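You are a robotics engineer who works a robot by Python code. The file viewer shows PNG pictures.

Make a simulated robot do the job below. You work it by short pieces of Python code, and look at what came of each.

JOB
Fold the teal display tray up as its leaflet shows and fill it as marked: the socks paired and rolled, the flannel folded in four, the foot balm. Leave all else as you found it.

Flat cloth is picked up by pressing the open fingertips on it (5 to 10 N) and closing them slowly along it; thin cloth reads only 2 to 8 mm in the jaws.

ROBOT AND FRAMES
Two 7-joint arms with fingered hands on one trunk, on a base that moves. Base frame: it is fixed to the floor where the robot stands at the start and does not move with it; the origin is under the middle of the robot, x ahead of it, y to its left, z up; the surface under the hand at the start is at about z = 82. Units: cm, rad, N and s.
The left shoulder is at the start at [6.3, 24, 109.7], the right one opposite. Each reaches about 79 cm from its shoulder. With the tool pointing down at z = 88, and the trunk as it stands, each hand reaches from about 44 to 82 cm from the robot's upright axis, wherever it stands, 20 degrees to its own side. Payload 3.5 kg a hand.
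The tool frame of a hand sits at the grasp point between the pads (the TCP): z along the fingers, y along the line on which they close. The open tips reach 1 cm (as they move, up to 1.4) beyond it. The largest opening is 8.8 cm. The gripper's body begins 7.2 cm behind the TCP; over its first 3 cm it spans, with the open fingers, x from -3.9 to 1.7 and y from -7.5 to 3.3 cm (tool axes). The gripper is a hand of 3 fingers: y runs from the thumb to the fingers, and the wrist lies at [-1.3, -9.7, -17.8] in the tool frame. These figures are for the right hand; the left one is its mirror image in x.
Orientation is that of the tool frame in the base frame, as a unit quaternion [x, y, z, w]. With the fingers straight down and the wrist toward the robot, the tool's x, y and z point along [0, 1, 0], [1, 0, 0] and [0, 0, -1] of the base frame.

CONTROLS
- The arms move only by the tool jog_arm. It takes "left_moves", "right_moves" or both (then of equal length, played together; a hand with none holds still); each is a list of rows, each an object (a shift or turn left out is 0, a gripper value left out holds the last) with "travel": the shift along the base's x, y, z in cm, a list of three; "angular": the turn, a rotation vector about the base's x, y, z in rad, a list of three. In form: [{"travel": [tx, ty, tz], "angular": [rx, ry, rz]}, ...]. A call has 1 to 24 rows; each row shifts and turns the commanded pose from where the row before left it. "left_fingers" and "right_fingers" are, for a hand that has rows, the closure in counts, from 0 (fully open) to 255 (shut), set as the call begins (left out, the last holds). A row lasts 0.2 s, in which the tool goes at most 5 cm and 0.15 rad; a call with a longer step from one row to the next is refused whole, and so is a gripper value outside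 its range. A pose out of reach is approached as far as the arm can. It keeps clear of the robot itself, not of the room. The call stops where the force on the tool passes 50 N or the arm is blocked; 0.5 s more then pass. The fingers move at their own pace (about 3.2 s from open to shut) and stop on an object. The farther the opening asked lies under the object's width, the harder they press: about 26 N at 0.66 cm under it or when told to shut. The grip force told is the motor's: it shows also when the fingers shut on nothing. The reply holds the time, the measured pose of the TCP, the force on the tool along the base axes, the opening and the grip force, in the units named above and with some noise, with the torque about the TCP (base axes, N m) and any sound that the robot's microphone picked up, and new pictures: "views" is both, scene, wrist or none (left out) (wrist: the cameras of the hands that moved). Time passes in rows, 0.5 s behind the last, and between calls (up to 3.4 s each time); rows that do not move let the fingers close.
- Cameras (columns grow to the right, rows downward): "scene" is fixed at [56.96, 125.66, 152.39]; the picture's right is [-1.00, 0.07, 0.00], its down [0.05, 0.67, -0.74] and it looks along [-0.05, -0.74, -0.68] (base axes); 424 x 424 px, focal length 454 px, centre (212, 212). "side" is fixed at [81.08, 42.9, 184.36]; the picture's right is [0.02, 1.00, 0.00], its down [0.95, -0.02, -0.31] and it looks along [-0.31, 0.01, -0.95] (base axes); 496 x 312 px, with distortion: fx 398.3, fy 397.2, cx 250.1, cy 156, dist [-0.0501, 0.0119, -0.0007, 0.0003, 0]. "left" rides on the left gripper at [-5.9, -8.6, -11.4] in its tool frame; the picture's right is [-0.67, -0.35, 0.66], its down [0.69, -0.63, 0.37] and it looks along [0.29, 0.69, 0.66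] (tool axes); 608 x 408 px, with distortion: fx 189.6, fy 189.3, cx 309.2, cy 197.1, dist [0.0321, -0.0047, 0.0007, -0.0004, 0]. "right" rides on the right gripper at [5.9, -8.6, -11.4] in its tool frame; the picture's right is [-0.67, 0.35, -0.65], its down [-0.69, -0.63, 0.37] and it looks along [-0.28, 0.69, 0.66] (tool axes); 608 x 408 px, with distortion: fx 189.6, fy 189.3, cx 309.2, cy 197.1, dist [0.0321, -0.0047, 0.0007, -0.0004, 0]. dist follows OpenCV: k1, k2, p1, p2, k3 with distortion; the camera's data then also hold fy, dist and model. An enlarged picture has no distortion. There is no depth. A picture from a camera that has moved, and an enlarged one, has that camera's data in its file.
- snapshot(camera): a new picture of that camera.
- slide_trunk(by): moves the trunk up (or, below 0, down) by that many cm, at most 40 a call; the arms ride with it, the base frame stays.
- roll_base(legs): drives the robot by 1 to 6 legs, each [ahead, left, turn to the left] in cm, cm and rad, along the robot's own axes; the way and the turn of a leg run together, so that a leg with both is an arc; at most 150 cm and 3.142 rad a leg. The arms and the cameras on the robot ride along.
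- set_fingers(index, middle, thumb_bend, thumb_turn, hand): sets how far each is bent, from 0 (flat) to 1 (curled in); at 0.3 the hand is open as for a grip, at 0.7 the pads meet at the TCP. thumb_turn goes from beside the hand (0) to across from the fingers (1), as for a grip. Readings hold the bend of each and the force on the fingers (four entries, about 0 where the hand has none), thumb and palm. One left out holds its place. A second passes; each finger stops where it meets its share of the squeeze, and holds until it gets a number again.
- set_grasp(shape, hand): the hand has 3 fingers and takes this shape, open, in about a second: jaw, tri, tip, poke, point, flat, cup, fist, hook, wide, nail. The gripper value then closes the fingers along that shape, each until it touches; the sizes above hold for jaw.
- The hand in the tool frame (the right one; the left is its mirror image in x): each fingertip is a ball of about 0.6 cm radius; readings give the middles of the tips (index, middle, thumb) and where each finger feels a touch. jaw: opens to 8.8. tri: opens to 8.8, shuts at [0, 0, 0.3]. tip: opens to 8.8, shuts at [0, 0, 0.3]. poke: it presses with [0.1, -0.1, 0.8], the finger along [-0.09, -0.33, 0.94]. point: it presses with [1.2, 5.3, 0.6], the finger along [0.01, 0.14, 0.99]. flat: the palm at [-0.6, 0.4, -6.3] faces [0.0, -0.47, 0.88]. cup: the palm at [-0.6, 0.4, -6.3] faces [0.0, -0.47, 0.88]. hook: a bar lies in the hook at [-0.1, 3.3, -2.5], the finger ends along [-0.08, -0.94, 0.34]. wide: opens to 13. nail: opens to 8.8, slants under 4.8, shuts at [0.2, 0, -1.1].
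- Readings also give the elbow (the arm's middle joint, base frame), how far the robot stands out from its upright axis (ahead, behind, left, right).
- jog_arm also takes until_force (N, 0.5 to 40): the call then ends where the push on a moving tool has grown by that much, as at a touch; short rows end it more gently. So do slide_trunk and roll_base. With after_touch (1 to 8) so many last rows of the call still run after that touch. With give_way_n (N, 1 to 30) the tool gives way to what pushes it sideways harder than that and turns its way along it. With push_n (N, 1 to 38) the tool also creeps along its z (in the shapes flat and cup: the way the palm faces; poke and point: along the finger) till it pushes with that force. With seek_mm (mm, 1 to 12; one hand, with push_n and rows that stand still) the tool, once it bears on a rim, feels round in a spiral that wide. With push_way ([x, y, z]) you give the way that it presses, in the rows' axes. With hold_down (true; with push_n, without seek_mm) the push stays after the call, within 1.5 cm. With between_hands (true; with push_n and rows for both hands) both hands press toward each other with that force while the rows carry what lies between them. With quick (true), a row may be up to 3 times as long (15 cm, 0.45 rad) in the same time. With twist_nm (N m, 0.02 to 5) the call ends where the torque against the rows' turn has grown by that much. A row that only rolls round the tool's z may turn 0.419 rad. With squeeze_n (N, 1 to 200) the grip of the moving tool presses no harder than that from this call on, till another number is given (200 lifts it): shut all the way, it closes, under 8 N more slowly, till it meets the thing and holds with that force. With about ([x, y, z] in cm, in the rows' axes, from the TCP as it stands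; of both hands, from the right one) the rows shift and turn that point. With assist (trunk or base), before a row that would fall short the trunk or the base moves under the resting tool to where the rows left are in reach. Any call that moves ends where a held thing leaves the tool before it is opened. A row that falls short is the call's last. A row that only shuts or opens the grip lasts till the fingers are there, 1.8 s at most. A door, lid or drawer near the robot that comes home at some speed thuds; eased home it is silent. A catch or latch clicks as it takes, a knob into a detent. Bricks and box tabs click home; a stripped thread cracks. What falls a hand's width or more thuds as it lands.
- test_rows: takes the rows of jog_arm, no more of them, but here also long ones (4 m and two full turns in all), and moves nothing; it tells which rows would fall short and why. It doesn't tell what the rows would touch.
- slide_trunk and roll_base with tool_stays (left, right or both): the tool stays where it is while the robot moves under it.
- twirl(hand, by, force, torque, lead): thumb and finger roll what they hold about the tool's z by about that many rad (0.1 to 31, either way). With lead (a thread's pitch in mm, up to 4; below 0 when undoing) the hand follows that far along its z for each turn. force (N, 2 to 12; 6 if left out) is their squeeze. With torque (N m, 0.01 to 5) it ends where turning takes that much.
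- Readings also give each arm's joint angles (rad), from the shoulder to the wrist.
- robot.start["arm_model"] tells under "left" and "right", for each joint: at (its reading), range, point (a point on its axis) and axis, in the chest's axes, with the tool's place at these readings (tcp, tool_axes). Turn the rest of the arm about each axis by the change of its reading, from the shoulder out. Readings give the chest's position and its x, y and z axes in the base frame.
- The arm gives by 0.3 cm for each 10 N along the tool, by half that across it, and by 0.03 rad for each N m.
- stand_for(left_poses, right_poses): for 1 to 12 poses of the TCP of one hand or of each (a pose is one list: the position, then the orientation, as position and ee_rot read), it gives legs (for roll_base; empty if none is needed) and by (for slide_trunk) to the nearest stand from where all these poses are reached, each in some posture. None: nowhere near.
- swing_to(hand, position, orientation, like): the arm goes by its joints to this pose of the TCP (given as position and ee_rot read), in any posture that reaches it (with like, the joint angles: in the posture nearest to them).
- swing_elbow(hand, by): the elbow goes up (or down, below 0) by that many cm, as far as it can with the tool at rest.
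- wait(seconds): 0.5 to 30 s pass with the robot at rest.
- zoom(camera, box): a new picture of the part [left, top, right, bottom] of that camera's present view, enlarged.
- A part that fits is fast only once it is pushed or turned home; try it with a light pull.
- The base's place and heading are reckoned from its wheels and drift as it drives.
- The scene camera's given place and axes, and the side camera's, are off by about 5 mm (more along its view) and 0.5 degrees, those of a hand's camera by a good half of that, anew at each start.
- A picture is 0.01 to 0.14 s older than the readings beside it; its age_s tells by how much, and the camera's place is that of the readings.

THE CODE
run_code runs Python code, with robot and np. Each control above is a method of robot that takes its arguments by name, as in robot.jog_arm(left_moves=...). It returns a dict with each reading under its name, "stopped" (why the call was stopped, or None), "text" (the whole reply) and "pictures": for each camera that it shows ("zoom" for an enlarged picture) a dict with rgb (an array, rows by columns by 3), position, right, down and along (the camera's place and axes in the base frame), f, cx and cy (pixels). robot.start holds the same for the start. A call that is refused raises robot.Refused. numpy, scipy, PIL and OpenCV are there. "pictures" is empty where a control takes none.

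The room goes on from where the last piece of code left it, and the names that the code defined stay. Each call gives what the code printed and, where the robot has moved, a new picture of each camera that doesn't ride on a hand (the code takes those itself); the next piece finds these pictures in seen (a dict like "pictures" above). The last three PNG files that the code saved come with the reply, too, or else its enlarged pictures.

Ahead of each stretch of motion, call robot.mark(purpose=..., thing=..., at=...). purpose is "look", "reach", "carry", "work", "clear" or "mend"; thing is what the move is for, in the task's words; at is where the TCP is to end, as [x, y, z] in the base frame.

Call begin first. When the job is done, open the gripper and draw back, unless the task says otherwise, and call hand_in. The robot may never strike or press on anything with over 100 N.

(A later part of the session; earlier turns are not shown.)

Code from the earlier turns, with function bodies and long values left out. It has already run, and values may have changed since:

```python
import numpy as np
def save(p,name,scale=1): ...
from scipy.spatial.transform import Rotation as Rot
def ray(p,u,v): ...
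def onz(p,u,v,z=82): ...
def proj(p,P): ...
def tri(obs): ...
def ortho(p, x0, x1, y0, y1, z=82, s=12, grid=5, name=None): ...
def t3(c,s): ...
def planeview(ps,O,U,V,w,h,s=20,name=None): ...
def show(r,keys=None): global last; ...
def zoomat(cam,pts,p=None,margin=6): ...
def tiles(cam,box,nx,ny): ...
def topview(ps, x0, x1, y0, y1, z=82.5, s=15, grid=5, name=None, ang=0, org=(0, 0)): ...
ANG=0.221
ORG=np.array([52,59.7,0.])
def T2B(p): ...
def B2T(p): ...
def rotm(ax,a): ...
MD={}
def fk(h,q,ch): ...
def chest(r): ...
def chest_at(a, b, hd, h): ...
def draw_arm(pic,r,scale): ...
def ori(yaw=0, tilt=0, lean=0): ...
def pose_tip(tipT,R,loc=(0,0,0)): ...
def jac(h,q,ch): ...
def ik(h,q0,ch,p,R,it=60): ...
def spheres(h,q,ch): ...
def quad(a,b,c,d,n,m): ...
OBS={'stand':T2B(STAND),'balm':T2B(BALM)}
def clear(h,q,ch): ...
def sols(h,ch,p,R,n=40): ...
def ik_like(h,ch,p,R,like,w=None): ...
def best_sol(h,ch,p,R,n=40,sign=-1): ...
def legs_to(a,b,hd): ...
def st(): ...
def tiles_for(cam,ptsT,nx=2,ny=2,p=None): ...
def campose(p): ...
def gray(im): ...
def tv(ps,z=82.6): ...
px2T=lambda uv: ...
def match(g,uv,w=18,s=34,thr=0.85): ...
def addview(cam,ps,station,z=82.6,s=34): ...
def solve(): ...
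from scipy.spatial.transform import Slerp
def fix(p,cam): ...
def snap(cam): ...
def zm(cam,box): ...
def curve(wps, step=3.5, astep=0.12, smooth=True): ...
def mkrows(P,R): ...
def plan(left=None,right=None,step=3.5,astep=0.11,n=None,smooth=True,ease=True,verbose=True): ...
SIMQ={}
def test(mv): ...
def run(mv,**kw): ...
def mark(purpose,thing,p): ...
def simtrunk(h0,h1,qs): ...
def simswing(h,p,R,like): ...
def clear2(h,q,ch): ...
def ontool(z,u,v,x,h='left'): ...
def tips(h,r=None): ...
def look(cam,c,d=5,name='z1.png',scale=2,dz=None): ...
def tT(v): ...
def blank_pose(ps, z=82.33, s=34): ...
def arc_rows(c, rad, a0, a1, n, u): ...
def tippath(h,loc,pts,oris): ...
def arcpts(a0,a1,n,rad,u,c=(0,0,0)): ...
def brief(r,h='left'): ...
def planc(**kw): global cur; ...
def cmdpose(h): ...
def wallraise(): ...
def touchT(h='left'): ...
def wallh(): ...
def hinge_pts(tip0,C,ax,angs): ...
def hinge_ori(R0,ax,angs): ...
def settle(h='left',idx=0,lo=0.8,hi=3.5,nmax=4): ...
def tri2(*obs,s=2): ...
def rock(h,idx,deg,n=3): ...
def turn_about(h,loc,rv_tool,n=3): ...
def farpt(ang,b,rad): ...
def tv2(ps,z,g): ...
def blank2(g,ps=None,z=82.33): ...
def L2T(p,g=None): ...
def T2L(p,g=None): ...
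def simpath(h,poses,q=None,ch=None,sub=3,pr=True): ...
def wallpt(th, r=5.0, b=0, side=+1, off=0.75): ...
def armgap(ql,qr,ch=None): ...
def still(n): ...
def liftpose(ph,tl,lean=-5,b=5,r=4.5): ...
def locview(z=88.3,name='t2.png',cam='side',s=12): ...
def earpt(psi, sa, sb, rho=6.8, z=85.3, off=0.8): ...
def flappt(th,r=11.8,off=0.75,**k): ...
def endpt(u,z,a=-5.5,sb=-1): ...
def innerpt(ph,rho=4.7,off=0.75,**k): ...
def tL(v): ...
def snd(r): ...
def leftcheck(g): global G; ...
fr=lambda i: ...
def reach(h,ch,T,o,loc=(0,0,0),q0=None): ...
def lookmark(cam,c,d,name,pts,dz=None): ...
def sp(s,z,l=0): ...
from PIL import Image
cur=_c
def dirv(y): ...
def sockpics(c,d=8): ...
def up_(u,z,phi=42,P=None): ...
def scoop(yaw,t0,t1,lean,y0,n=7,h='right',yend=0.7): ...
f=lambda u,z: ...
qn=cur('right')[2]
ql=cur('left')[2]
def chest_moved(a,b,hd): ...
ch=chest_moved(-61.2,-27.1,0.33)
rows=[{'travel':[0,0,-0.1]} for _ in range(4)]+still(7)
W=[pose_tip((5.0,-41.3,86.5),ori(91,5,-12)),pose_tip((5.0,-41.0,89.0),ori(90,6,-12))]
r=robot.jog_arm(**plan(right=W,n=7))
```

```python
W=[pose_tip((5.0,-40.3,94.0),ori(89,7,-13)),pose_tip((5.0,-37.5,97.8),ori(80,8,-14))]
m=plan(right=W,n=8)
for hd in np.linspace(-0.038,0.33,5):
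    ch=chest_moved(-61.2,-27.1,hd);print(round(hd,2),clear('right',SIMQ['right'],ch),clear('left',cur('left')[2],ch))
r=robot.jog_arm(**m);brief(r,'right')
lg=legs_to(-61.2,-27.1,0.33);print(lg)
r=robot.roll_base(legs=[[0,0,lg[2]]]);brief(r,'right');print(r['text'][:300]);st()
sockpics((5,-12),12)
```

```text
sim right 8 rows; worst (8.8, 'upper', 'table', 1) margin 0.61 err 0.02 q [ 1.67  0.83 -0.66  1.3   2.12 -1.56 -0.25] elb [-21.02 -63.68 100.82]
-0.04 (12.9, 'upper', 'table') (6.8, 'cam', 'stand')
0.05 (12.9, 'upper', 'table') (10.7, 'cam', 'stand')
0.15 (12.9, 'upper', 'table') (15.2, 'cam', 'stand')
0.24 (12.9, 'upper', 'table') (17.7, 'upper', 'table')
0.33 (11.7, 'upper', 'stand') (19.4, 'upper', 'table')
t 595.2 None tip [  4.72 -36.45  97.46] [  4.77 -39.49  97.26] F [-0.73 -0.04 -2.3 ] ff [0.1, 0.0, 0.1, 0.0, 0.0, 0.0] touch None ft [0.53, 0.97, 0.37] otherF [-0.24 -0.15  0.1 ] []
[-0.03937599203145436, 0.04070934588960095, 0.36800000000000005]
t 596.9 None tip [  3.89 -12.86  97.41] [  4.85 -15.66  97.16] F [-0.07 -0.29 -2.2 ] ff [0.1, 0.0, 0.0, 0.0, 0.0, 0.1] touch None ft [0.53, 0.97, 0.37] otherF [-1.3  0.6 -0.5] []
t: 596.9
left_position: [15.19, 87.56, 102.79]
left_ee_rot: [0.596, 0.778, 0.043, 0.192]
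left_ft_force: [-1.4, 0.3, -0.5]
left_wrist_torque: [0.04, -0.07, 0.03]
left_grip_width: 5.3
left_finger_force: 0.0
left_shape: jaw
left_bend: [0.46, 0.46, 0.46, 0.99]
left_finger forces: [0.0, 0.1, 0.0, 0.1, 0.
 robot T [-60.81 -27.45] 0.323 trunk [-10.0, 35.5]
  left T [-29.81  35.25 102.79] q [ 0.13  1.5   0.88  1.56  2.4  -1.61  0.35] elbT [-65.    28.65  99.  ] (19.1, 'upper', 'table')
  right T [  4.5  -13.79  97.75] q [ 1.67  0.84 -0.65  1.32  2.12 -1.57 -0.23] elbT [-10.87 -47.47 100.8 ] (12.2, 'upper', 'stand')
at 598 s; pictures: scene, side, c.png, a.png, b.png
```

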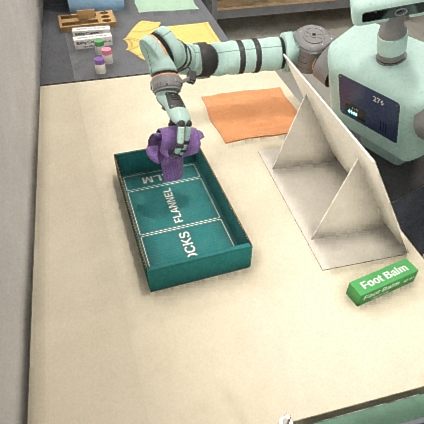

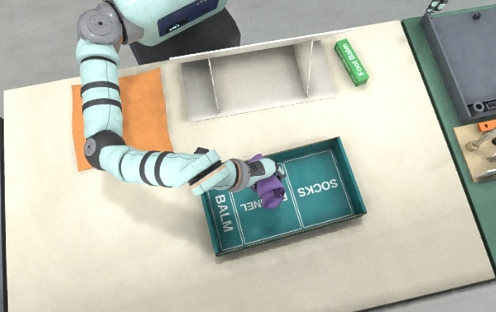

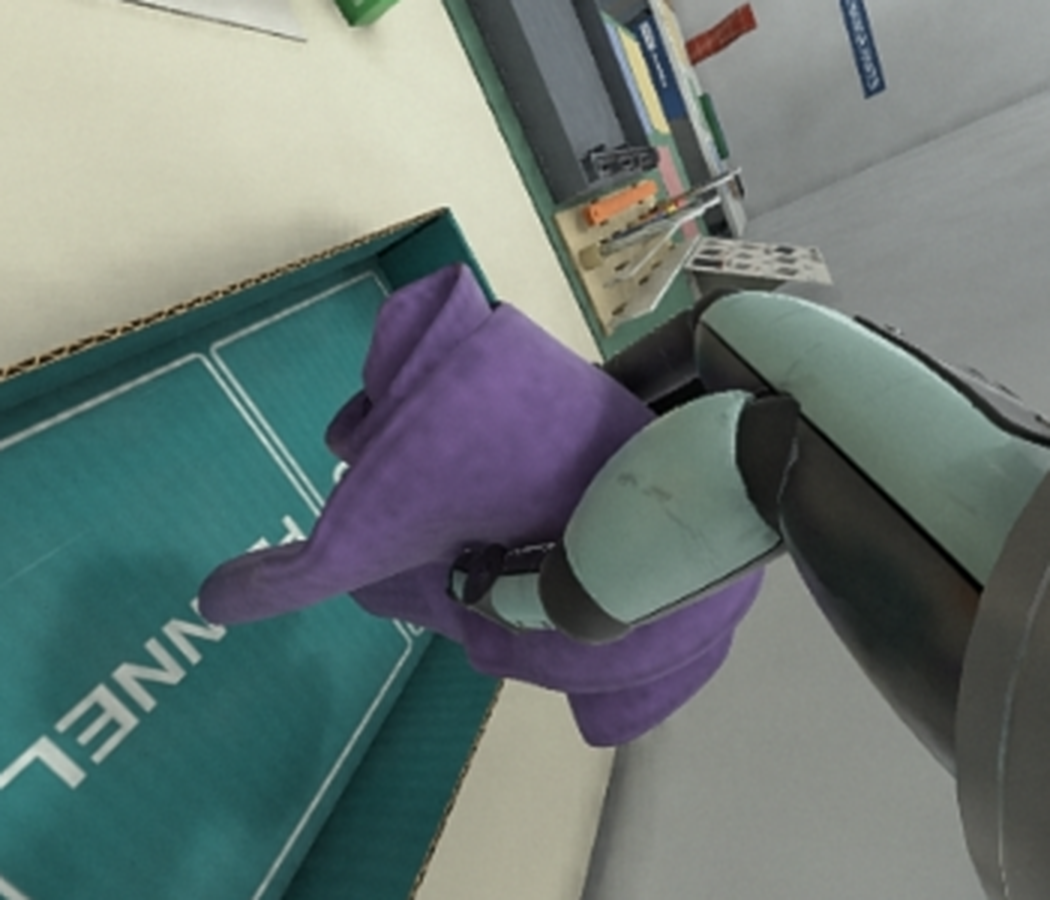

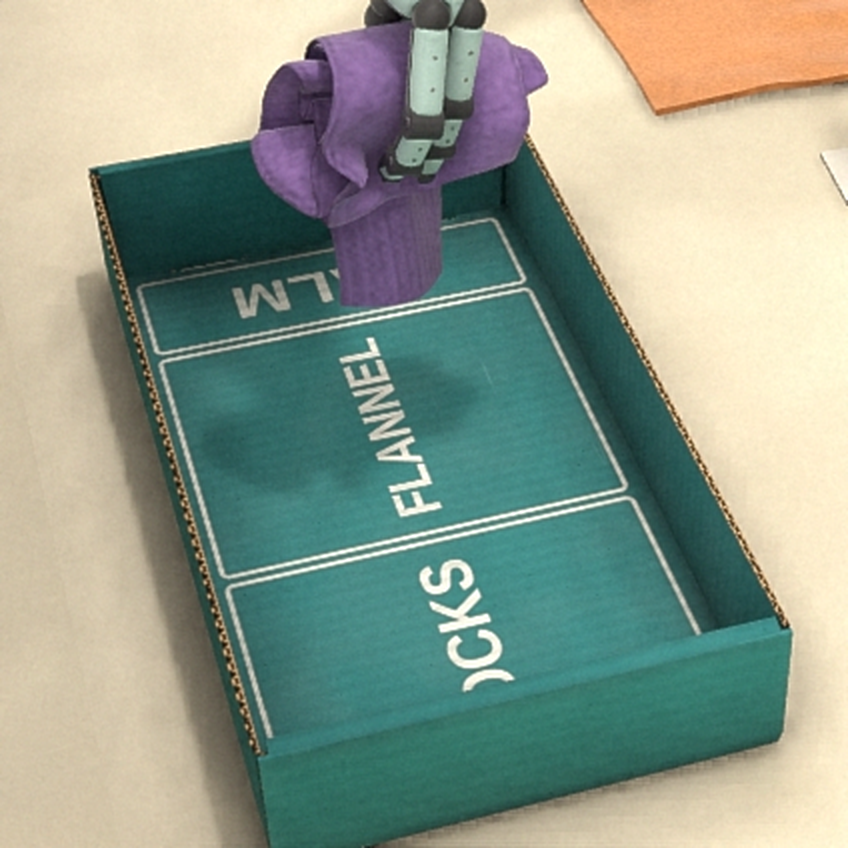

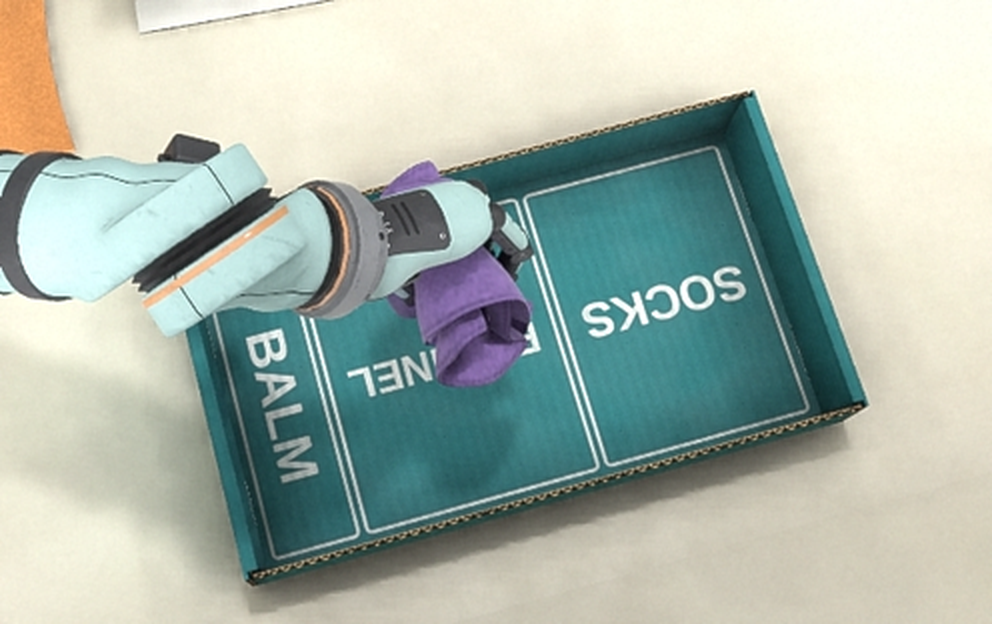

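```python
pr=snap('right')
topview([pr],-8,20,-30,12,z=82.33,s=25,grid=2,name='a.png',ang=ANG,org=ORG)
zs=look('side',(5,-9,83),20,None)
topview([zs],-8,20,-30,12,z=82.33,s=25,grid=2,name='b.png',ang=ANG,org=ORG)
```

```text
at 598 s; pictures: a.png, b.png
```

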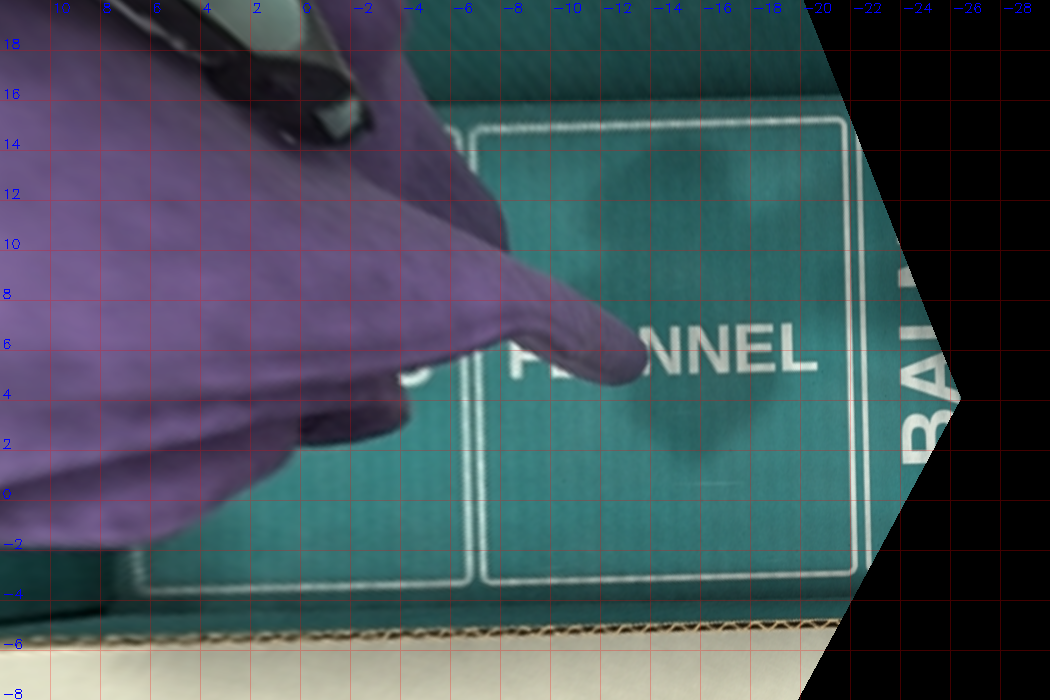

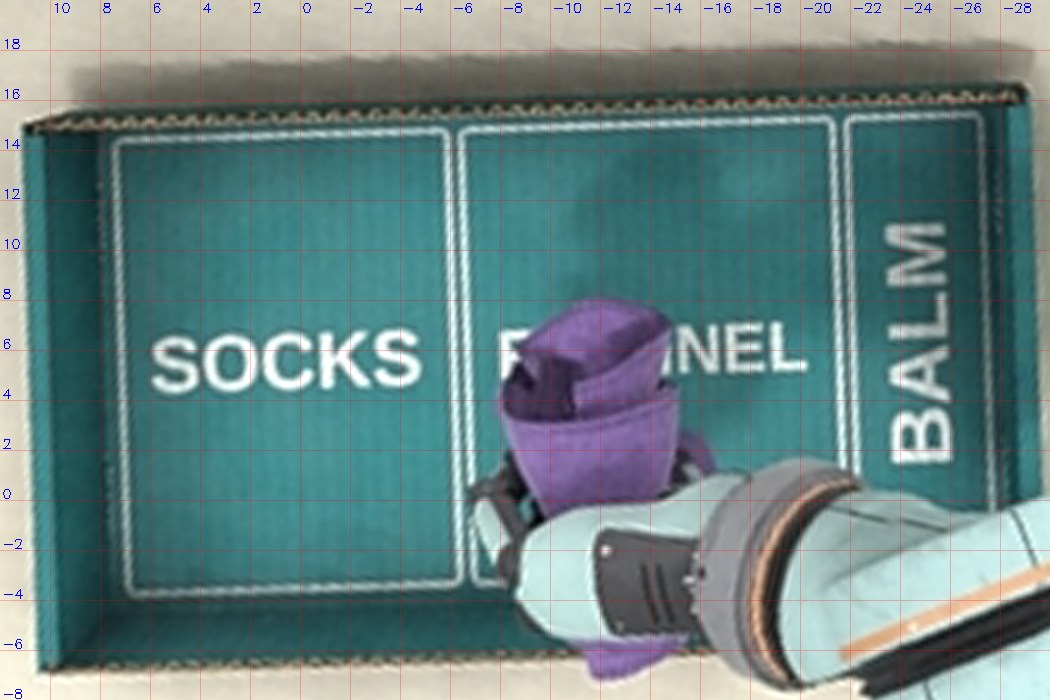

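```python
W=[pose_tip((4.9,-5,95.5),ori(93,8,-15)),pose_tip((5.2,2.2,92.3),ori(89,9,-16)),pose_tip((5.2,3.3,90.0),ori(88,9,-16)),pose_tip((5.2,2.2,88.0),ori(88,8,-15))]
m=plan(right=W,n=14)
print(robot.test_rows(**m)['text'][:80])
mark('carry','socks',T2B((5.2,0,84.1)))
r=robot.jog_arm(**m);brief(r,'right');print(B2T(r['right_position']))
sockpics((5,0),9)
```

```text
sim right 14 rows; worst (5.4, 'upper', 'stand', 12) margin 0.77 err 0.02 q [ 1.74  0.4  -0.84  0.93  1.61 -1.18 -0.16] elb [-12.71 -34.24  98.15]
every row is in reach
right fingertips at the last pose, as now bent (base frame
t 601.3 None tip [ 4.86  3.24 87.68] [ 5.37  0.21 87.45] F [-0.14  0.75 -1.  ] ff [0.0, 0.0, 0.1, 0.0, 0.1, 0.1] touch None ft [0.53, 0.97, 0.37] otherF [-0.67 -0.26 -0.3 ] []
[ 5.23  2.2  88.03]
at 601 s; pictures: scene, side, c.png, a.png, b.png
```

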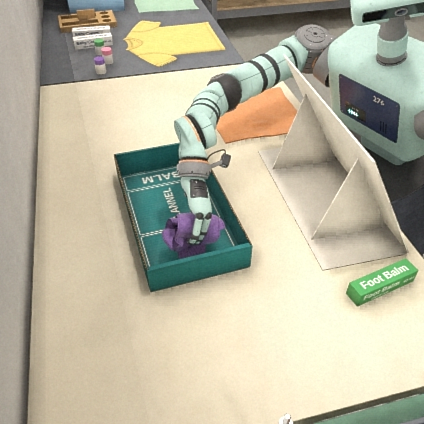

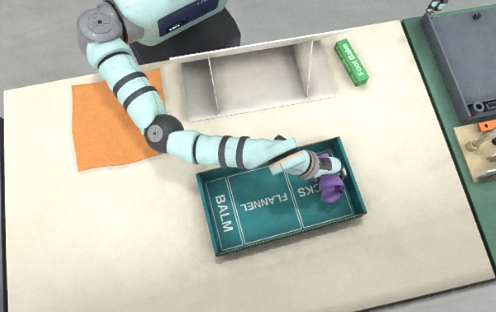

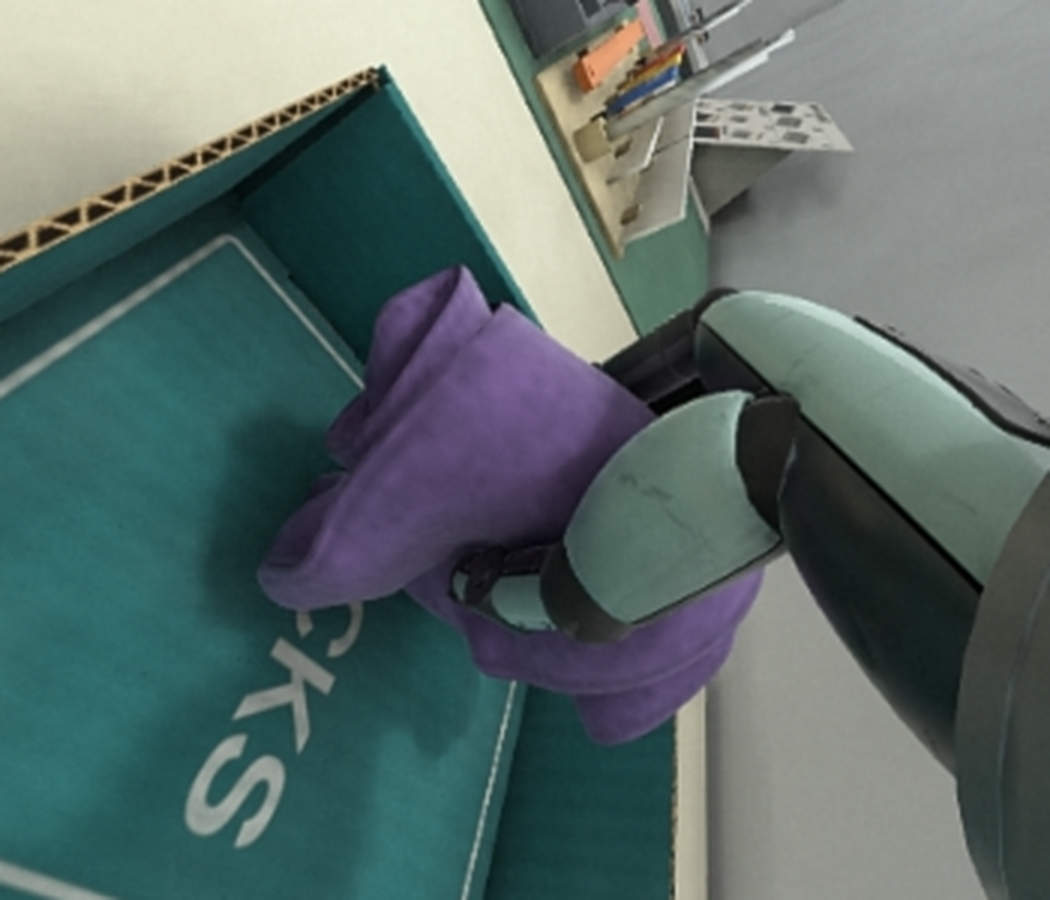

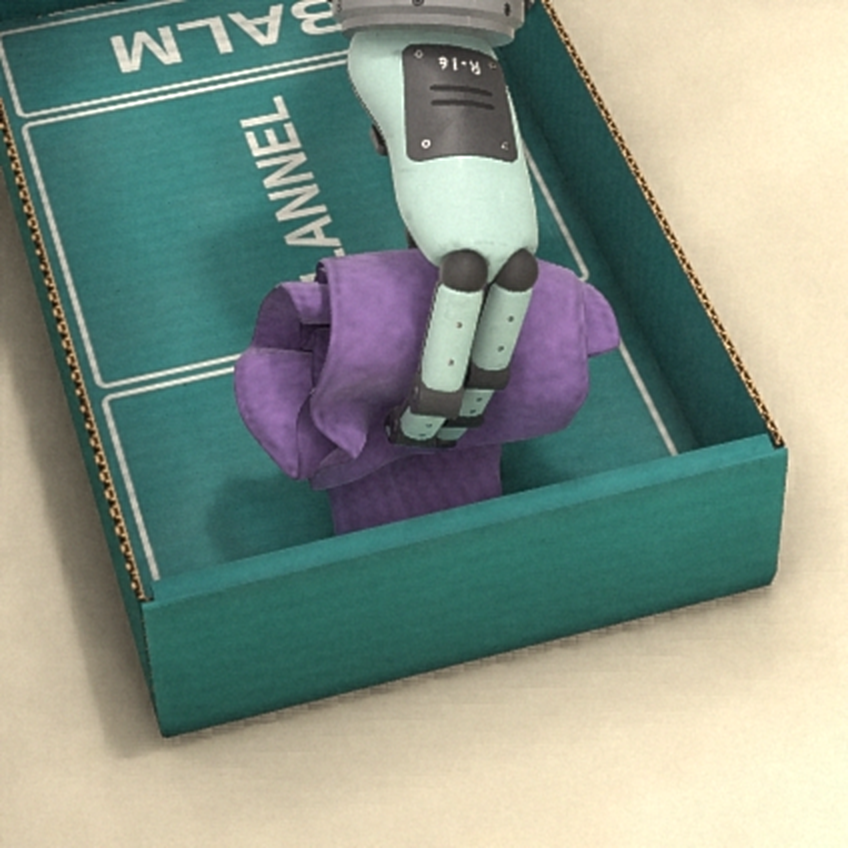

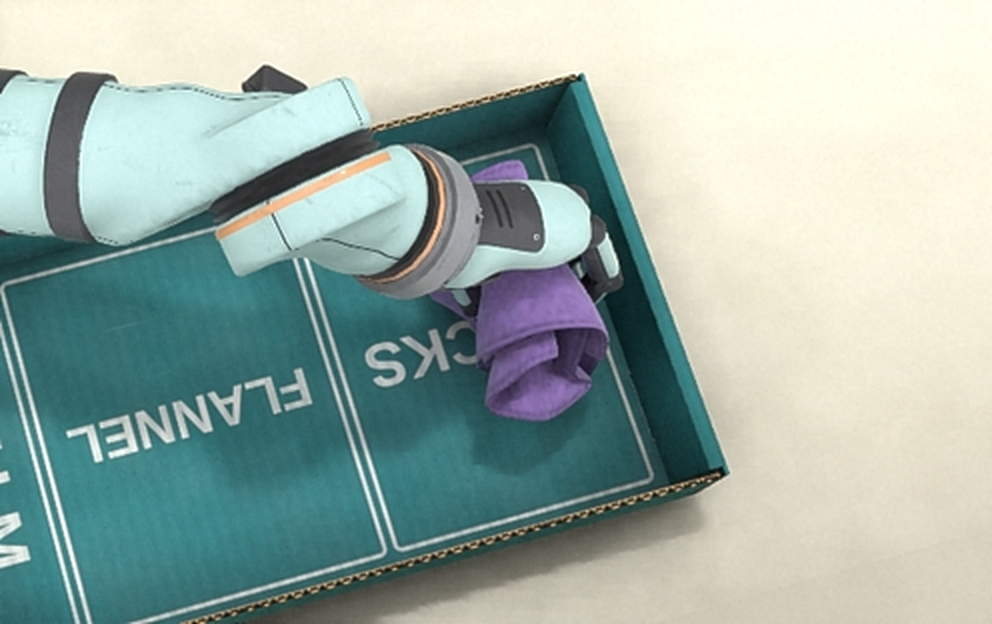

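```python
pts=[]
for t in np.linspace(-19.3,19.3,40):
    for a in(-10.5,10.5): pts.append(L2T([a,t,88.6]))
for t in np.linspace(-10.5,10.5,22):
    for b in(-18.8,-17.7,17.7,19.3): pts.append(L2T([t,b,88.9]))
OBS['tray']=T2B(np.array(pts))
W=[pose_tip((5.2,0.8,86.2),ori(88,6,-14)),pose_tip((5.2,0.0,84.15),ori(89,3,-12))]
m=plan(right=W,n=8)
r=robot.jog_arm(**m);brief(r,'right');print(B2T(r['right_position']),tips('right'))
mark('clear','socks',T2B((5.2,-1,93)))
r=robot.jog_arm(right_moves=still(6),right_fingers=55);brief(r,'right');print(B2T(r['right_position']),tips('right'))
sockpics((5,0),9)
```

```text
sim right 8 rows; worst (3.3, 'palm', 'tray', 7) margin 0.80 err 0.01 q [ 1.7   0.39 -0.84  0.9   1.67 -1.26 -0.21] elb [-12.79 -34.6   96.8 ]
t 603.2 None tip [ 4.7   0.99 83.72] [ 5.31 -2.03 83.74] F [0.33 0.54 0.  ] ff [0.0, 0.0, 0.0, 0.1, 0.0, 0.0] touch None ft [0.53, 0.97, 0.37] otherF [-0.65 -0.16 -0.6 ] []
[ 5.13 -0.01 84.14] [[ 4.7   0.99 83.72]
 [ 6.24  1.01 84.08]
 [ 5.31 -2.03 83.74]]
t 605.8 None tip [ 4.67  4.15 83.91] [ 5.14 -3.96 83.71] F [-0.15 -0.68 -2.2 ] ff [0.1, 0.0, 0.0, 0.0, 0.0, 0.0] touch None ft [0.64, 4.07, 0.3] otherF [-0.63 -0.06 -0.7 ] []
[ 5.18  0.06 84.15] [[ 4.67  4.15 83.91]
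 [ 6.26  4.03 84.19]
 [ 5.14 -3.96 83.71]]
at 606 s; pictures: scene, side, c.png, a.png, b.png
```

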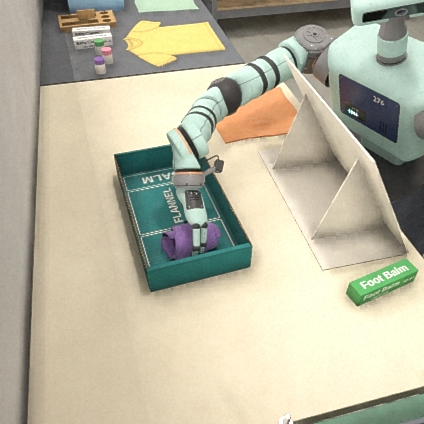

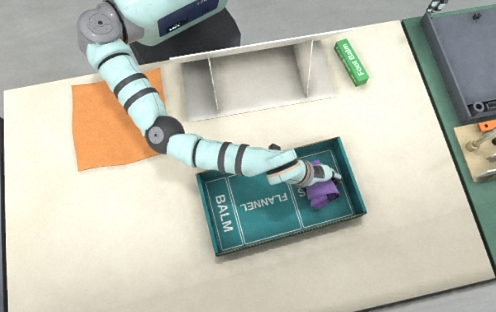

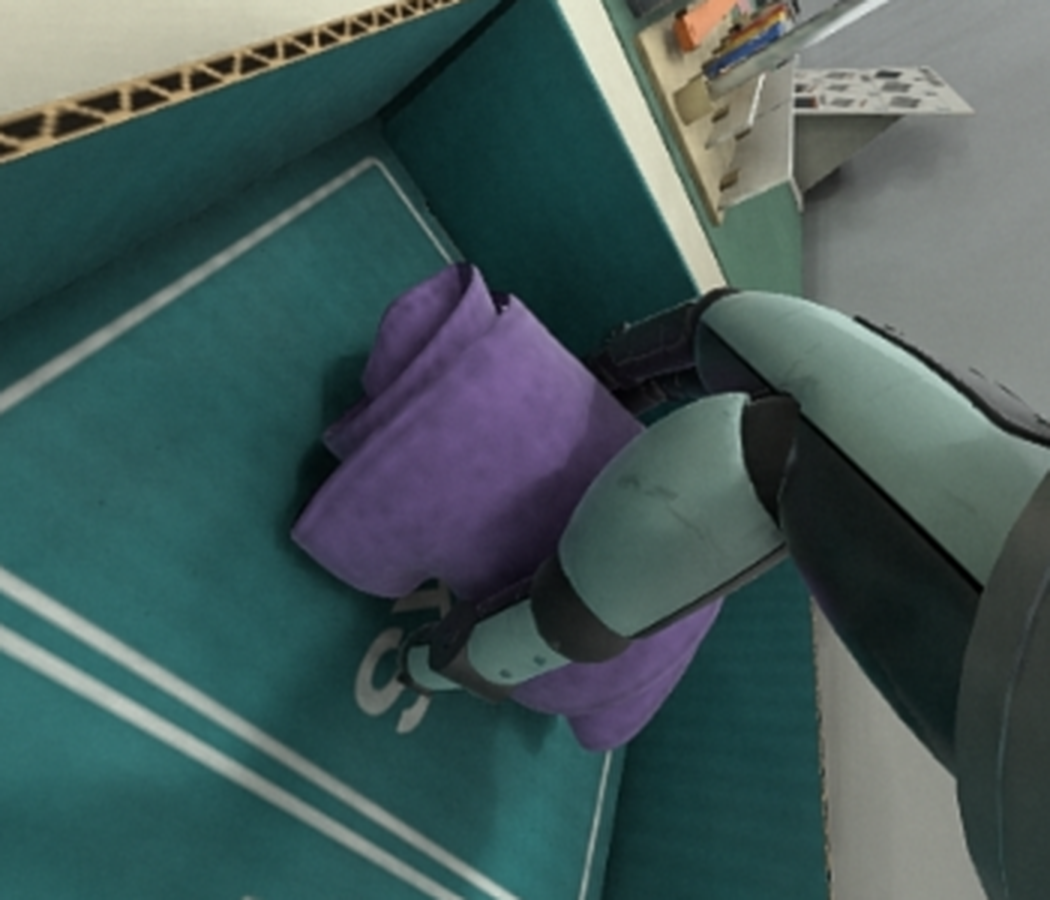

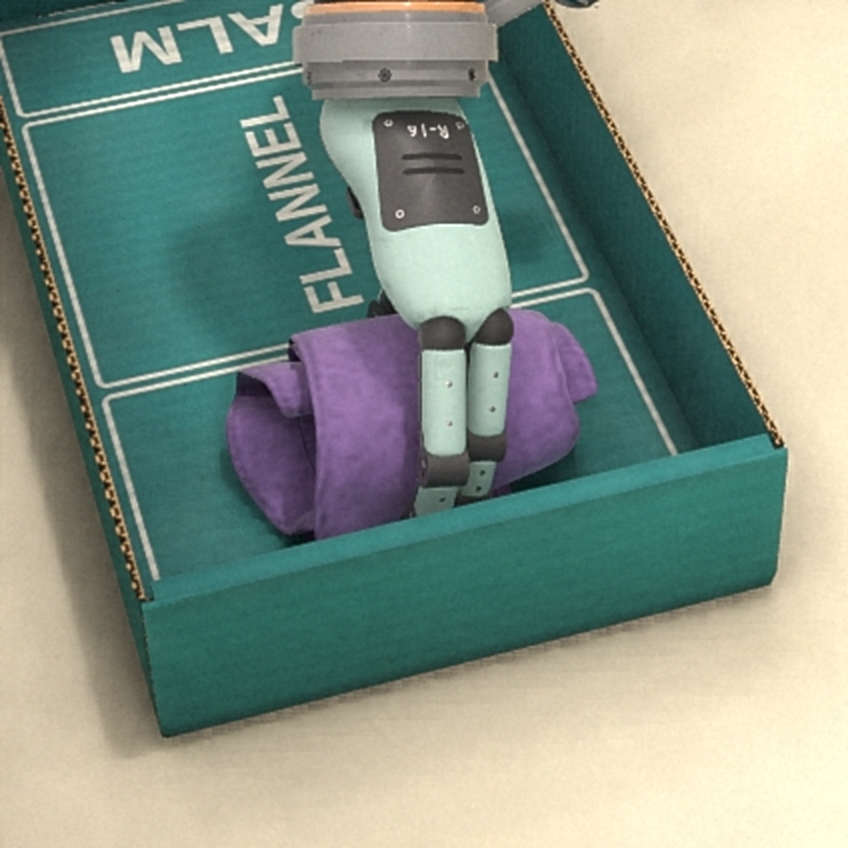

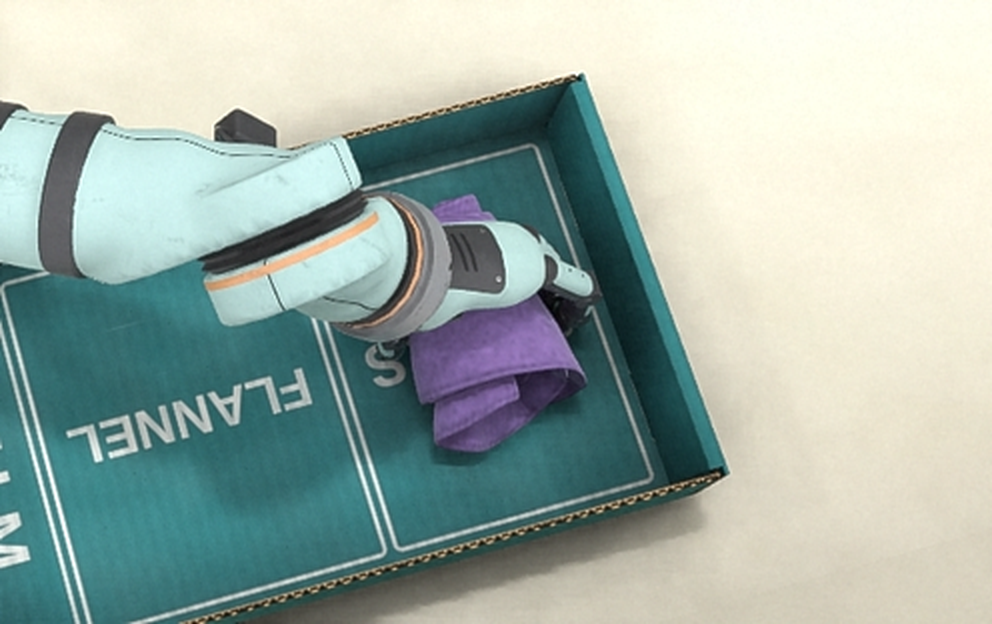

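```python
qR0=np.array([1.1,1.5,-0.6,1.8,1.9,-1.0,0.2]);qL0=cur('left')[2]
def evalpath(h,ch,poses,q0):
    q=q0;p0,R0=fk(h,q,ch)[:2];lo,hi=MD[h]['rng'].T;worst=(99,);mm=9;me=0;qs=[]
    for k,(T,o) in enumerate(poses):
        p,R=pose_tip(T,ori(*o));sl=Slerp([0,1],Rot.from_matrix([R0,R]));n=10 if k==0 else 4
        for t in np.linspace(0,1,n+1)[1:]:
            q,e=ik(h,q,ch,p0+(p-p0)*t,sl(t).as_matrix())
        c=clear(h,q,ch);me=max(me,e);mm=min(mm,np.minimum(q-lo,hi-q).min());qs.append(q)
        if c[0]<worst[0] and not(c[1]=='palm' and c[2]=='table'):worst=c+(k,)
        p0,R0=p,R
    return worst,round(float(mm),2),round(float(me),1),qs
import time;t0=time.time()
for stn in [(-80,-52,0),(-80,-60,0),(-80,-60,-0.2),(-76,-62,0.15),(-84,-56,-0.1)]:
    ch=chest_moved(*stn)
    for nm,seq in (('A',[(-38,83.5,10),(-28,95,-10),(-15,85,-30)]),('B',[(-15,83.5,-8),(-26,95,5),(-38,85,22)])):
        for yl,ll in ((0,0),(10,-15),(-10,-15),(20,0)):
            L=evalpath('left',ch,[((a,-35.5,z),(yl,t,ll)) for a,z,t in seq],qL0)
            print(stn,nm,'L',(yl,ll),L[:3])
        Rr=evalpath('right',ch,[((a,-58.7,z),(0,t,0)) for a,z,t in seq],qR0)
        print(stn,nm,'R',Rr[:3])
print(time.time()-t0)
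```

```text
(-80, -52, 0) A L (0, 0) ((-2.4, 'fore', 'stand', 2), 0.04, 20.4)
(-80, -52, 0) A L (10, -15) ((-3.3, 'fore', 'stand', 2), 0.04, 15.8)
(-80, -52, 0) A L (-10, -15) ((-2.9, 'fore', 'stand', 2), 0.04, 18.2)
(-80, -52, 0) A L (20, 0) ((-2.6, 'fore', 'stand', 2), 0.04, 20.0)
(-80, -52, 0) A R ((99,), 0.04, 4.0)
(-80, -52, 0) B L (0, 0) ((-4.4, 'fore', 'stand', 0), 0.04, 12.7)
(-80, -52, 0) B L (10, -15) ((-4.3, 'fore', 'stand', 0), 0.04, 14.8)
(-80, -52, 0) B L (-10, -15) ((-3.4, 'fore', 'stand', 0), 0.04, 13.4)
(-80, -52, 0) B L (20, 0) ((-4.0, 'fore', 'stand', 0), 0.04, 15.3)
(-80, -52, 0) B R ((99,), 0.04, 7.2)
(-80, -60, 0) A L (0, 0) ((-3.2, 'fore', 'stand', 2), 0.04, 15.3)
(-80, -60, 0) A L (10, -15) ((-3.5, 'fore', 'stand', 2), 0.04, 11.0)
(-80, -60, 0) A L (-10, -15) ((-3.5, 'fore', 'stand', 2), 0.04, 14.1)
(-80, -60, 0) A L (20, 0) ((-3.3, 'fore', 'stand', 2), 0.04, 14.7)
(-80, -60, 0) A R ((99,), 0.04, 1.0)
(-80, -60, 0) B L (0, 0) ((-3.6, 'fore', 'stand', 0), 0.04, 16.6)
(-80, -60, 0) B L (10, -15) ((-3.5, 'fore', 'stand', 0), 0.04, 17.3)
(-80, -60, 0) B L (-10, -15) ((-3.6, 'fore', 'stand', 0), 0.04, 16.4)
(-80, -60, 0) B L (20, 0) ((-3.5, 'fore', 'stand', 0), 0.04, 11.4)
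(-80, -60, 0) B R ((99,), 0.04, 6.0)
(-80, -60, -0.2) A L (0, 0) ((-4.4, 'fore', 'stand', 2), 0.04, 19.3)
(-80, -60, -0.2) A L (10, -15) ((-3.6, 'fore', 'stand', 2), 0.04, 19.6)
(-80, -60, -0.2) A L (-10, -15) ((-4.4, 'fore', 'stand', 2), 0.04, 10.1)
(-80, -60, -0.2) A L (20, 0) ((-4.2, 'fore', 'stand', 2), 0.04, 16.9)
(-80, -60, -0.2) A R ((99,), 0.04, 2.9)
(-80, -60, -0.2) B L (0, 0) ((-1.4, 'fore', 'stand', 0), 0.04, 26.4)
(-80, -60, -0.2) B L (10, -15) ((-3.4, 'fore', 'stand', 0), 0.04, 24.0)
(-80, -60, -0.2) B L (-10, -15) ((-4.4, 'fore', 'stand', 0), 0.04, 14.6)
(-80, -60, -0.2) B L (20, 0) ((0.2, 'fore', 'stand', 0), 0.04, 33.5)
(-80, -60, -0.2) B R ((99,), 0.04, 1.6)
(-76, -62, 0.15) A L (0, 0) ((-3.0, 'fore', 'stand', 2), 0.04, 19.3)
(-76, -62, 0.15) A L (10, -15) ((-3.9, 'fore', 'stand', 2), 0.04, 15.3)
(-76, -62, 0.15) A L (-10, -15) ((-3.8, 'fore', 'stand', 2), 0.04, 7.1)
(-76, -62, 0.15) A L (20, 0) ((-3.0, 'fore', 'stand', 2), 0.04, 18.8)
(-76, -62, 0.15) A R ((99,), 0.04, 4.9)
(-76, -62, 0.15) B L (0, 0) ((-3.6, 'fore', 'stand', 0), 0.04, 17.4)
(-76, -62, 0.15) B L (10, -15) ((-4.1, 'fore', 'stand', 0), 0.04, 17.8)
(-76, -62, 0.15) B L (-10, -15) ((-3.6, 'fore', 'stand', 0), 0.04, 15.3)
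(-76, -62, 0.15) B L (20, 0) ((-3.6, 'fore', 'stand', 0), 0.04, 12.7)
(-76, -62, 0.15) B R ((99,), 0.04, 9.3)
(-84, -56, -0.1) A L (0, 0) ((-3.0, 'fore', 'stand', 2), 0.04, 16.5)
(-84, -56, -0.1) A L (10, -15) ((-3.8, 'fore', 'stand', 2), 0.04, 11.9)
(-84, -56, -0.1) A L (-10, -15) ((-3.3, 'fore', 'stand', 2), 0.04, 15.3)
(-84, -56, -0.1) A L (20, 0) ((-3.1, 'fore', 'stand', 2), 0.04, 15.9)
(-84, -56, -0.1) A R ((99,), 0.04, 2.6)
(-84, -56, -0.1) B L (0, 0) ((-3.4, 'fore', 'stand', 0), 0.04, 12.1)
(-84, -56, -0.1) B L (10, -15) ((-3.5, 'fore', 'stand', 0), 0.04, 13.5)
(-84, -56, -0.1) B L (-10, -15) ((-3.6, 'fore', 'stand', 0), 0.04, 14.2)
(-84, -56, -0.1) B L (20, 0) ((-3.7, 'fore', 'stand', 0), 0.04, 8.2)
(-84, -56, -0.1) B R ((99,), 0.09, 0.0)
4.341665983200073
at 606 s; pictures: none, as the robot has not moved
```

```python
print(MD['left']['rng'].T,MD['right']['rng'].T)
def nullscan(h,ch,p,R,q0,n=30,step=0.12):
    q,e=ik(h,q0,ch,p,R,it=150);lo,hi=MD[h]['rng'].T;out=[]
    if e>0.1: return out
    for sg in(1,-1):
        qq=q.copy();prev=None
        for i in range(n):
            J=jac(h,qq,ch)[2];v=np.linalg.svd(J)[2][-1]
            if prev is None: v=v*sg*np.sign(v[2])
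            elif v@prev<0: v=-v
            prev=v;q2,e=ik(h,qq+step*v,ch,p,R,it=10)
            if e>0.1 or np.linalg.norm(q2-qq)<0.02:break
            qq=q2;out.append((qq.copy(),clear2(h,qq,ch),float(np.minimum(qq-lo,hi-qq).min())))
    return out
def clear2(h,q,ch):
    S,N=spheres(h,q,ch);O=OBS['stand']
    d=np.linalg.norm(S[:,None,:3]-O[None],axis=2).min(1)-S[:,3];i=d.argmin();best=(round(float(d[i]),1),N[i],'stand')
    St_=B2T(S[:,:3]);d=np.hypot(np.maximum(-42-St_[:,0],0),np.maximum(St_[:,2]-82,0))-S[:,3]+np.array([5 if n=='palm' else 0 for n in N]);i=d.argmin()
    return min(best,(round(float(d[i]),1),N[i],'table'))
seeds=[np.array([1.45,0.9,-0.8,1.5,1.6,-1.4,0.5]),np.array([1.0,0.5,-0.3,1.6,1.0,-1.0,0.5]),np.array([0.6,1.2,0.0,1.8,1.8,-1.0,0.3])]
def bestpost(h,ch,T,o):
    p,R=pose_tip(T,ori(*o));al=[]
    for s in seeds:
        al=nullscan(h,ch,p,R,s)
        if al:break
    al=[x for x in al if x[2]>0.15]
    if not al:return None
    b=max(al,key=lambda x:x[1][0]);return b[1],round(b[2],2),np.round(b[0],2),np.round(B2T(fk(h,b[0],ch)[2][3]),0)
for stn in [(-80,-52,0),(-78,-62,0),(-76,-62,-0.2)]:
    ch=chest_moved(*stn)
    for T,o in [((-38,-35.5,83.5),(0,10,0)),((-15,-35.5,85),(0,-25,0)),((-15,-35.5,83.5),(0,-5,0)),((-15,-35.5,83.5),(15,-5,0)),((-15,-35.5,83.5),(0,-5,-15)),((-15,-35.5,83.5),(0,-5,15)),((-38,-35.5,85),(0,22,0))]:
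        print(stn,T,o,bestpost('left',ch,T,o))
```

```text
[[-1.15 -0.4  -2.57  0.03 -2.86 -2.86 -3.  ]
 [ 2.97  2.57  2.57  2.51  2.86  2.86  3.  ]] [[-1.15 -0.4  -2.57  0.03 -2.86 -2.86 -3.  ]
 [ 2.97  2.57  2.57  2.51  2.86  2.86  3.  ]]
(-80, -52, 0) (-38, -35.5, 83.5) (0, 10, 0) None
(-80, -52, 0) (-15, -35.5, 85) (0, -25, 0) ((-2.3, 'fore', 'stand'), 0.15, array([ 2.42,  0.74, -2.42,  1.26,  2.68, -1.06,  0.83]), array([-41., -24., 117.]))
(-80, -52, 0) (-15, -35.5, 83.5) (0, -5, 0) ((-2.2, 'upper', 'table'), 0.16, array([ 1.32, -0.24,  0.56,  1.65,  0.33, -2.28,  0.57]), array([-45., -40.,  84.]))
(-80, -52, 0) (-15, -35.5, 83.5) (15, -5, 0) ((-0.4, 'fore', 'stand'), 0.17, array([ 2.49,  0.81, -2.4 ,  1.64,  1.82, -0.84,  1.75]), array([-42., -22., 119.]))
(-80, -52, 0) (-15, -35.5, 83.5) (0, -5, -15) ((-2.1, 'upper', 'table'), 0.16, array([ 1.35, -0.25,  0.74,  1.68,  0.52, -2.33,  0.64]), array([-44., -40.,  85.]))
(-80, -52, 0) (-15, -35.5, 83.5) (0, -5, 15) ((1.2, 'fore', 'stand'), 0.2, array([ 2.48,  0.75, -2.37,  1.62,  1.8 , -0.94,  1.49]), array([-41., -24., 118.]))
(-80, -52, 0) (-38, -35.5, 85) (0, 22, 0) None
(-78, -62, 0) (-38, -35.5, 83.5) (0, 10, 0) None
(-78, -62, 0) (-15, -35.5, 85) (0, -25, 0) ((-2.3, 'fore', 'stand'), 0.22, array([ 2.39,  1.05, -2.34,  1.4 ,  2.48, -1.09,  0.78]), array([-41., -25., 116.]))
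(-78, -62, 0) (-15, -35.5, 83.5) (0, -5, 0) ((-1.3, 'upper', 'table'), 0.17, array([ 1.43, -0.23,  0.94,  1.77,  0.21, -2.27,  0.17]), array([-41., -50.,  86.]))
(-78, -62, 0) (-15, -35.5, 83.5) (15, -5, 0) ((-0.2, 'fore', 'stand'), 0.19, array([ 2.46,  1.15, -2.38,  1.77,  1.66, -0.87,  1.65]), array([-44., -23., 117.]))
(-78, -62, 0) (-15, -35.5, 83.5) (0, -5, -15) ((0.3, 'upper', 'table'), 0.22, array([ 1.5 , -0.18,  1.12,  1.75,  0.45, -2.43,  0.32]), array([-40., -49.,  88.]))
(-78, -62, 0) (-15, -35.5, 83.5) (0, -5, 15) ((1.2, 'fore', 'stand'), 0.22, array([ 2.44,  1.09, -2.35,  1.78,  1.61, -0.97,  1.42]), array([-43., -24., 117.]))
(-78, -62, 0) (-38, -35.5, 85) (0, 22, 0) None
(-76, -62, -0.2) (-38, -35.5, 83.5) (0, 10, 0) None
(-76, -62, -0.2) (-15, -35.5, 85) (0, -25, 0) ((-3.3, 'fore', 'stand'), 0.18, array([ 2.5 ,  1.51, -2.39,  1.71,  2.2 , -1.2 ,  1.  ]), array([-40., -21., 115.]))
(-76, -62, -0.2) (-15, -35.5, 83.5) (0, -5, 0) ((-3.1, 'fore', 'stand'), 0.17, array([ 2.51,  1.71, -2.4 ,  2.03,  1.53, -0.98,  1.36]), array([-44., -17., 113.]))
(-76, -62, -0.2) (-15, -35.5, 83.5) (15, -5, 0) ((-2.0, 'fore', 'stand'), 0.18, array([ 2.51,  1.65, -2.39,  2.04,  1.52, -1.14,  1.75]), array([-43., -18., 114.]))
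(-76, -62, -0.2) (-15, -35.5, 83.5) (0, -5, -15) ((-3.7, 'fore', 'stand'), 0.56, array([ 0.49,  1.59, -0.08,  1.95,  1.71, -1.25,  1.22]), array([-47., -13., 100.]))
(-76, -62, -0.2) (-15, -35.5, 83.5) (0, -5, 15) ((-0.6, 'fore', 'stand'), 0.19, array([ 2.49,  1.57, -2.37,  2.06,  1.48, -1.22,  1.52]), array([-41., -20., 114.]))
(-76, -62, -0.2) (-38, -35.5, 85) (0, 22, 0) None
at 606 s; pictures: none, as the robot has not moved
```

```python
def evalpath(h,ch,poses,q0):
    q=q0;p0,R0=fk(h,q,ch)[:2];lo,hi=MD[h]['rng'].T;worst=(99,);mm=9;me=0;qs=[]
    for k,(T,o) in enumerate(poses):
        p,R=pose_tip(T,ori(*o));sl=Slerp([0,1],Rot.from_matrix([R0,R]));n=10 if k==0 else 4
        for t in np.linspace(0,1,n+1)[1:]:
            q,e=ik(h,q,ch,p0+(p-p0)*t,sl(t).as_matrix())
        c=clear2(h,q,ch);me=max(me,e);mm=min(mm,np.minimum(q-lo,hi-q).min());qs.append(q)
        if c[0]<worst[0]:worst=c+(k,)
        p0,R0=p,R
    return worst,round(float(mm),2),round(float(me),1),qs
qS=np.array([1.2,1.1,-0.7,1.6,1.6,-1.2,0.5])
for stn in [(-84,-58,0.15),(-88,-58,0),(-88,-64,0.15),(-84,-66,0.3),(-88,-70,0.2),(-90,-64,0),(-86,-72,0.4)]:
    ch=chest_moved(*stn)
    for nm,seq in (('A',[(-38,83.5,10),(-28,95,-8),(-15,85,-22)]),('B',[(-15,83.5,-5),(-26,95,5),(-38,85,20)])):
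        out=[]
        for yl,ll in ((0,10),(15,0),(15,15)):
            L=evalpath('left',ch,[((a,-35.5,z),(yl,t,ll)) for a,z,t in seq],qS)
            out.append(((yl,ll),L[:3]))
        Rr=evalpath('right',ch,[((a,-58.7,z),(10,t,0)) for a,z,t in seq],qS)
        print(stn,nm,out,'R',Rr[:3])
p=snap('scene');Image.fromarray(p['rgb'][:220,204:]).resize((880,880),Image.LANCZOS).save('a.png')
p=snap('left');Image.fromarray(p['rgb']).resize((1216,816),Image.LANCZOS).save('b.png')
p=robot.start['pictures']
print(p.keys())
```

```text
(-84, -58, 0.15) A [((0, 10), ((-1.0, 'fore', 'stand', 2), 0.04, 0.7)), ((15, 0), ((-2.7, 'fore', 'stand', 2), 0.04, 0.5)), ((15, 15), ((1.1, 'fore', 'stand', 2), 0.12, 0.0))] R ((8.5, 'upper', 'table', 0), 0.04, 1.4)
(-84, -58, 0.15) B [((0, 10), ((-2.0, 'fore', 'stand', 0), 0.04, 4.4)), ((15, 0), ((-2.4, 'fore', 'stand', 0), 0.04, 3.8)), ((15, 15), ((-0.6, 'fore', 'stand', 0), 0.04, 0.1))] R ((9.6, 'palm', 'table', 0), 0.04, 4.5)
(-88, -58, 0) A [((0, 10), ((-0.3, 'fore', 'stand', 2), 0.04, 0.6)), ((15, 0), ((-2.2, 'fore', 'stand', 2), 0.04, 0.4)), ((15, 15), ((1.9, 'fore', 'stand', 2), 0.11, 0.0))] R ((7.4, 'upper', 'table', 0), 0.08, 1.9)
(-88, -58, 0) B [((0, 10), ((-1.6, 'fore', 'stand', 0), 0.04, 4.4)), ((15, 0), ((-2.1, 'fore', 'stand', 0), 0.04, 3.9)), ((15, 15), ((-0.1, 'fore', 'stand', 0), 0.04, 0.4))] R ((9.6, 'palm', 'table', 0), 0.18, 0.0)
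(-88, -64, 0.15) A [((0, 10), ((4.2, 'fore', 'stand', 2), 0.07, 1.8)), ((15, 0), ((2.1, 'fore', 'stand', 2), 0.04, 1.7)), ((15, 15), ((5.6, 'palm', 'stand', 1), 0.04, 2.6))] R ((7.6, 'upper', 'table', 0), 0.16, 0.3)
(-88, -64, 0.15) B [((0, 10), ((0.7, 'fore', 'stand', 0), 0.06, 0.0)), ((15, 0), ((0.0, 'fore', 'stand', 0), 0.06, 0.0)), ((15, 15), ((3.3, 'fore', 'stand', 0), 0.12, 0.0))] R ((9.6, 'palm', 'table', 0), 0.19, 0.0)
(-84, -66, 0.3) A [((0, 10), ((4.4, 'fore', 'stand', 2), 0.04, 1.7)), ((15, 0), ((2.2, 'fore', 'stand', 2), 0.04, 1.7)), ((15, 15), ((5.6, 'palm', 'stand', 1), 0.04, 2.5))] R ((7.8, 'upper', 'table', 2), 0.04, 0.0)
(-84, -66, 0.3) B [((0, 10), ((0.8, 'fore', 'stand', 0), 0.06, 0.0)), ((15, 0), ((0.2, 'fore', 'stand', 0), 0.06, 0.0)), ((15, 15), ((3.3, 'fore', 'stand', 0), 0.11, 0.0))] R ((9.6, 'palm', 'table', 0), 0.04, 3.3)
(-88, -70, 0.2) A [((0, 10), ((4.5, 'palm', 'stand', 1), 0.04, 3.1)), ((15, 0), ((2.1, 'fore', 'stand', 2), 0.24, 2.8)), ((15, 15), ((5.6, 'palm', 'stand', 1), 0.26, 3.7))] R ((7.9, 'upper', 'table', 0), 0.08, 1.7)
(-88, -70, 0.2) B [((0, 10), ((2.5, 'fore', 'stand', 0), 0.14, 0.0)), ((15, 0), ((1.9, 'fore', 'stand', 0), 0.14, 0.0)), ((15, 15), ((5.6, 'fore', 'stand', 0), 0.16, 0.0))] R ((9.6, 'palm', 'table', 0), 0.28, 0.0)
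(-90, -64, 0) A [((0, 10), ((3.9, 'fore', 'stand', 2), 0.1, 0.2)), ((15, 0), ((1.9, 'fore', 'stand', 2), 0.11, 0.2)), ((15, 15), ((4.7, 'fore', 'stand', 2), 0.14, 1.1))] R ((7.5, 'upper', 'table', 0), 0.04, 5.3)
(-90, -64, 0) B [((0, 10), ((0.3, 'fore', 'stand', 0), 0.04, 1.5)), ((15, 0), ((-0.3, 'fore', 'stand', 0), 0.04, 1.3)), ((15, 15), ((2.5, 'fore', 'stand', 0), 0.05, 0.0))] R ((9.2, 'fore', 'table', 1), 0.04, 0.2)
(-86, -72, 0.4) A [((0, 10), ((4.5, 'palm', 'stand', 1), 0.04, 5.9)), ((15, 0), ((2.8, 'fore', 'stand', 2), 0.04, 6.1)), ((15, 15), ((5.6, 'palm', 'stand', 1), 0.04, 6.6))] R ((9.1, 'upper', 'table', 2), 0.06, 0.0)
(-86, -72, 0.4) B [((0, 10), ((4.5, 'palm', 'stand', 1), 0.04, 1.0)), ((15, 0), ((4.0, 'palm', 'stand', 1), 0.04, 1.1)), ((15, 15), ((6.1, 'palm', 'stand', 1), 0.29, 1.5))] R ((9.6, 'palm', 'table', 0), 0.04, 2.6)
dict_keys(['scene', 'right', 'left', 'side'])
at 606 s; pictures: a.png, b.png
```

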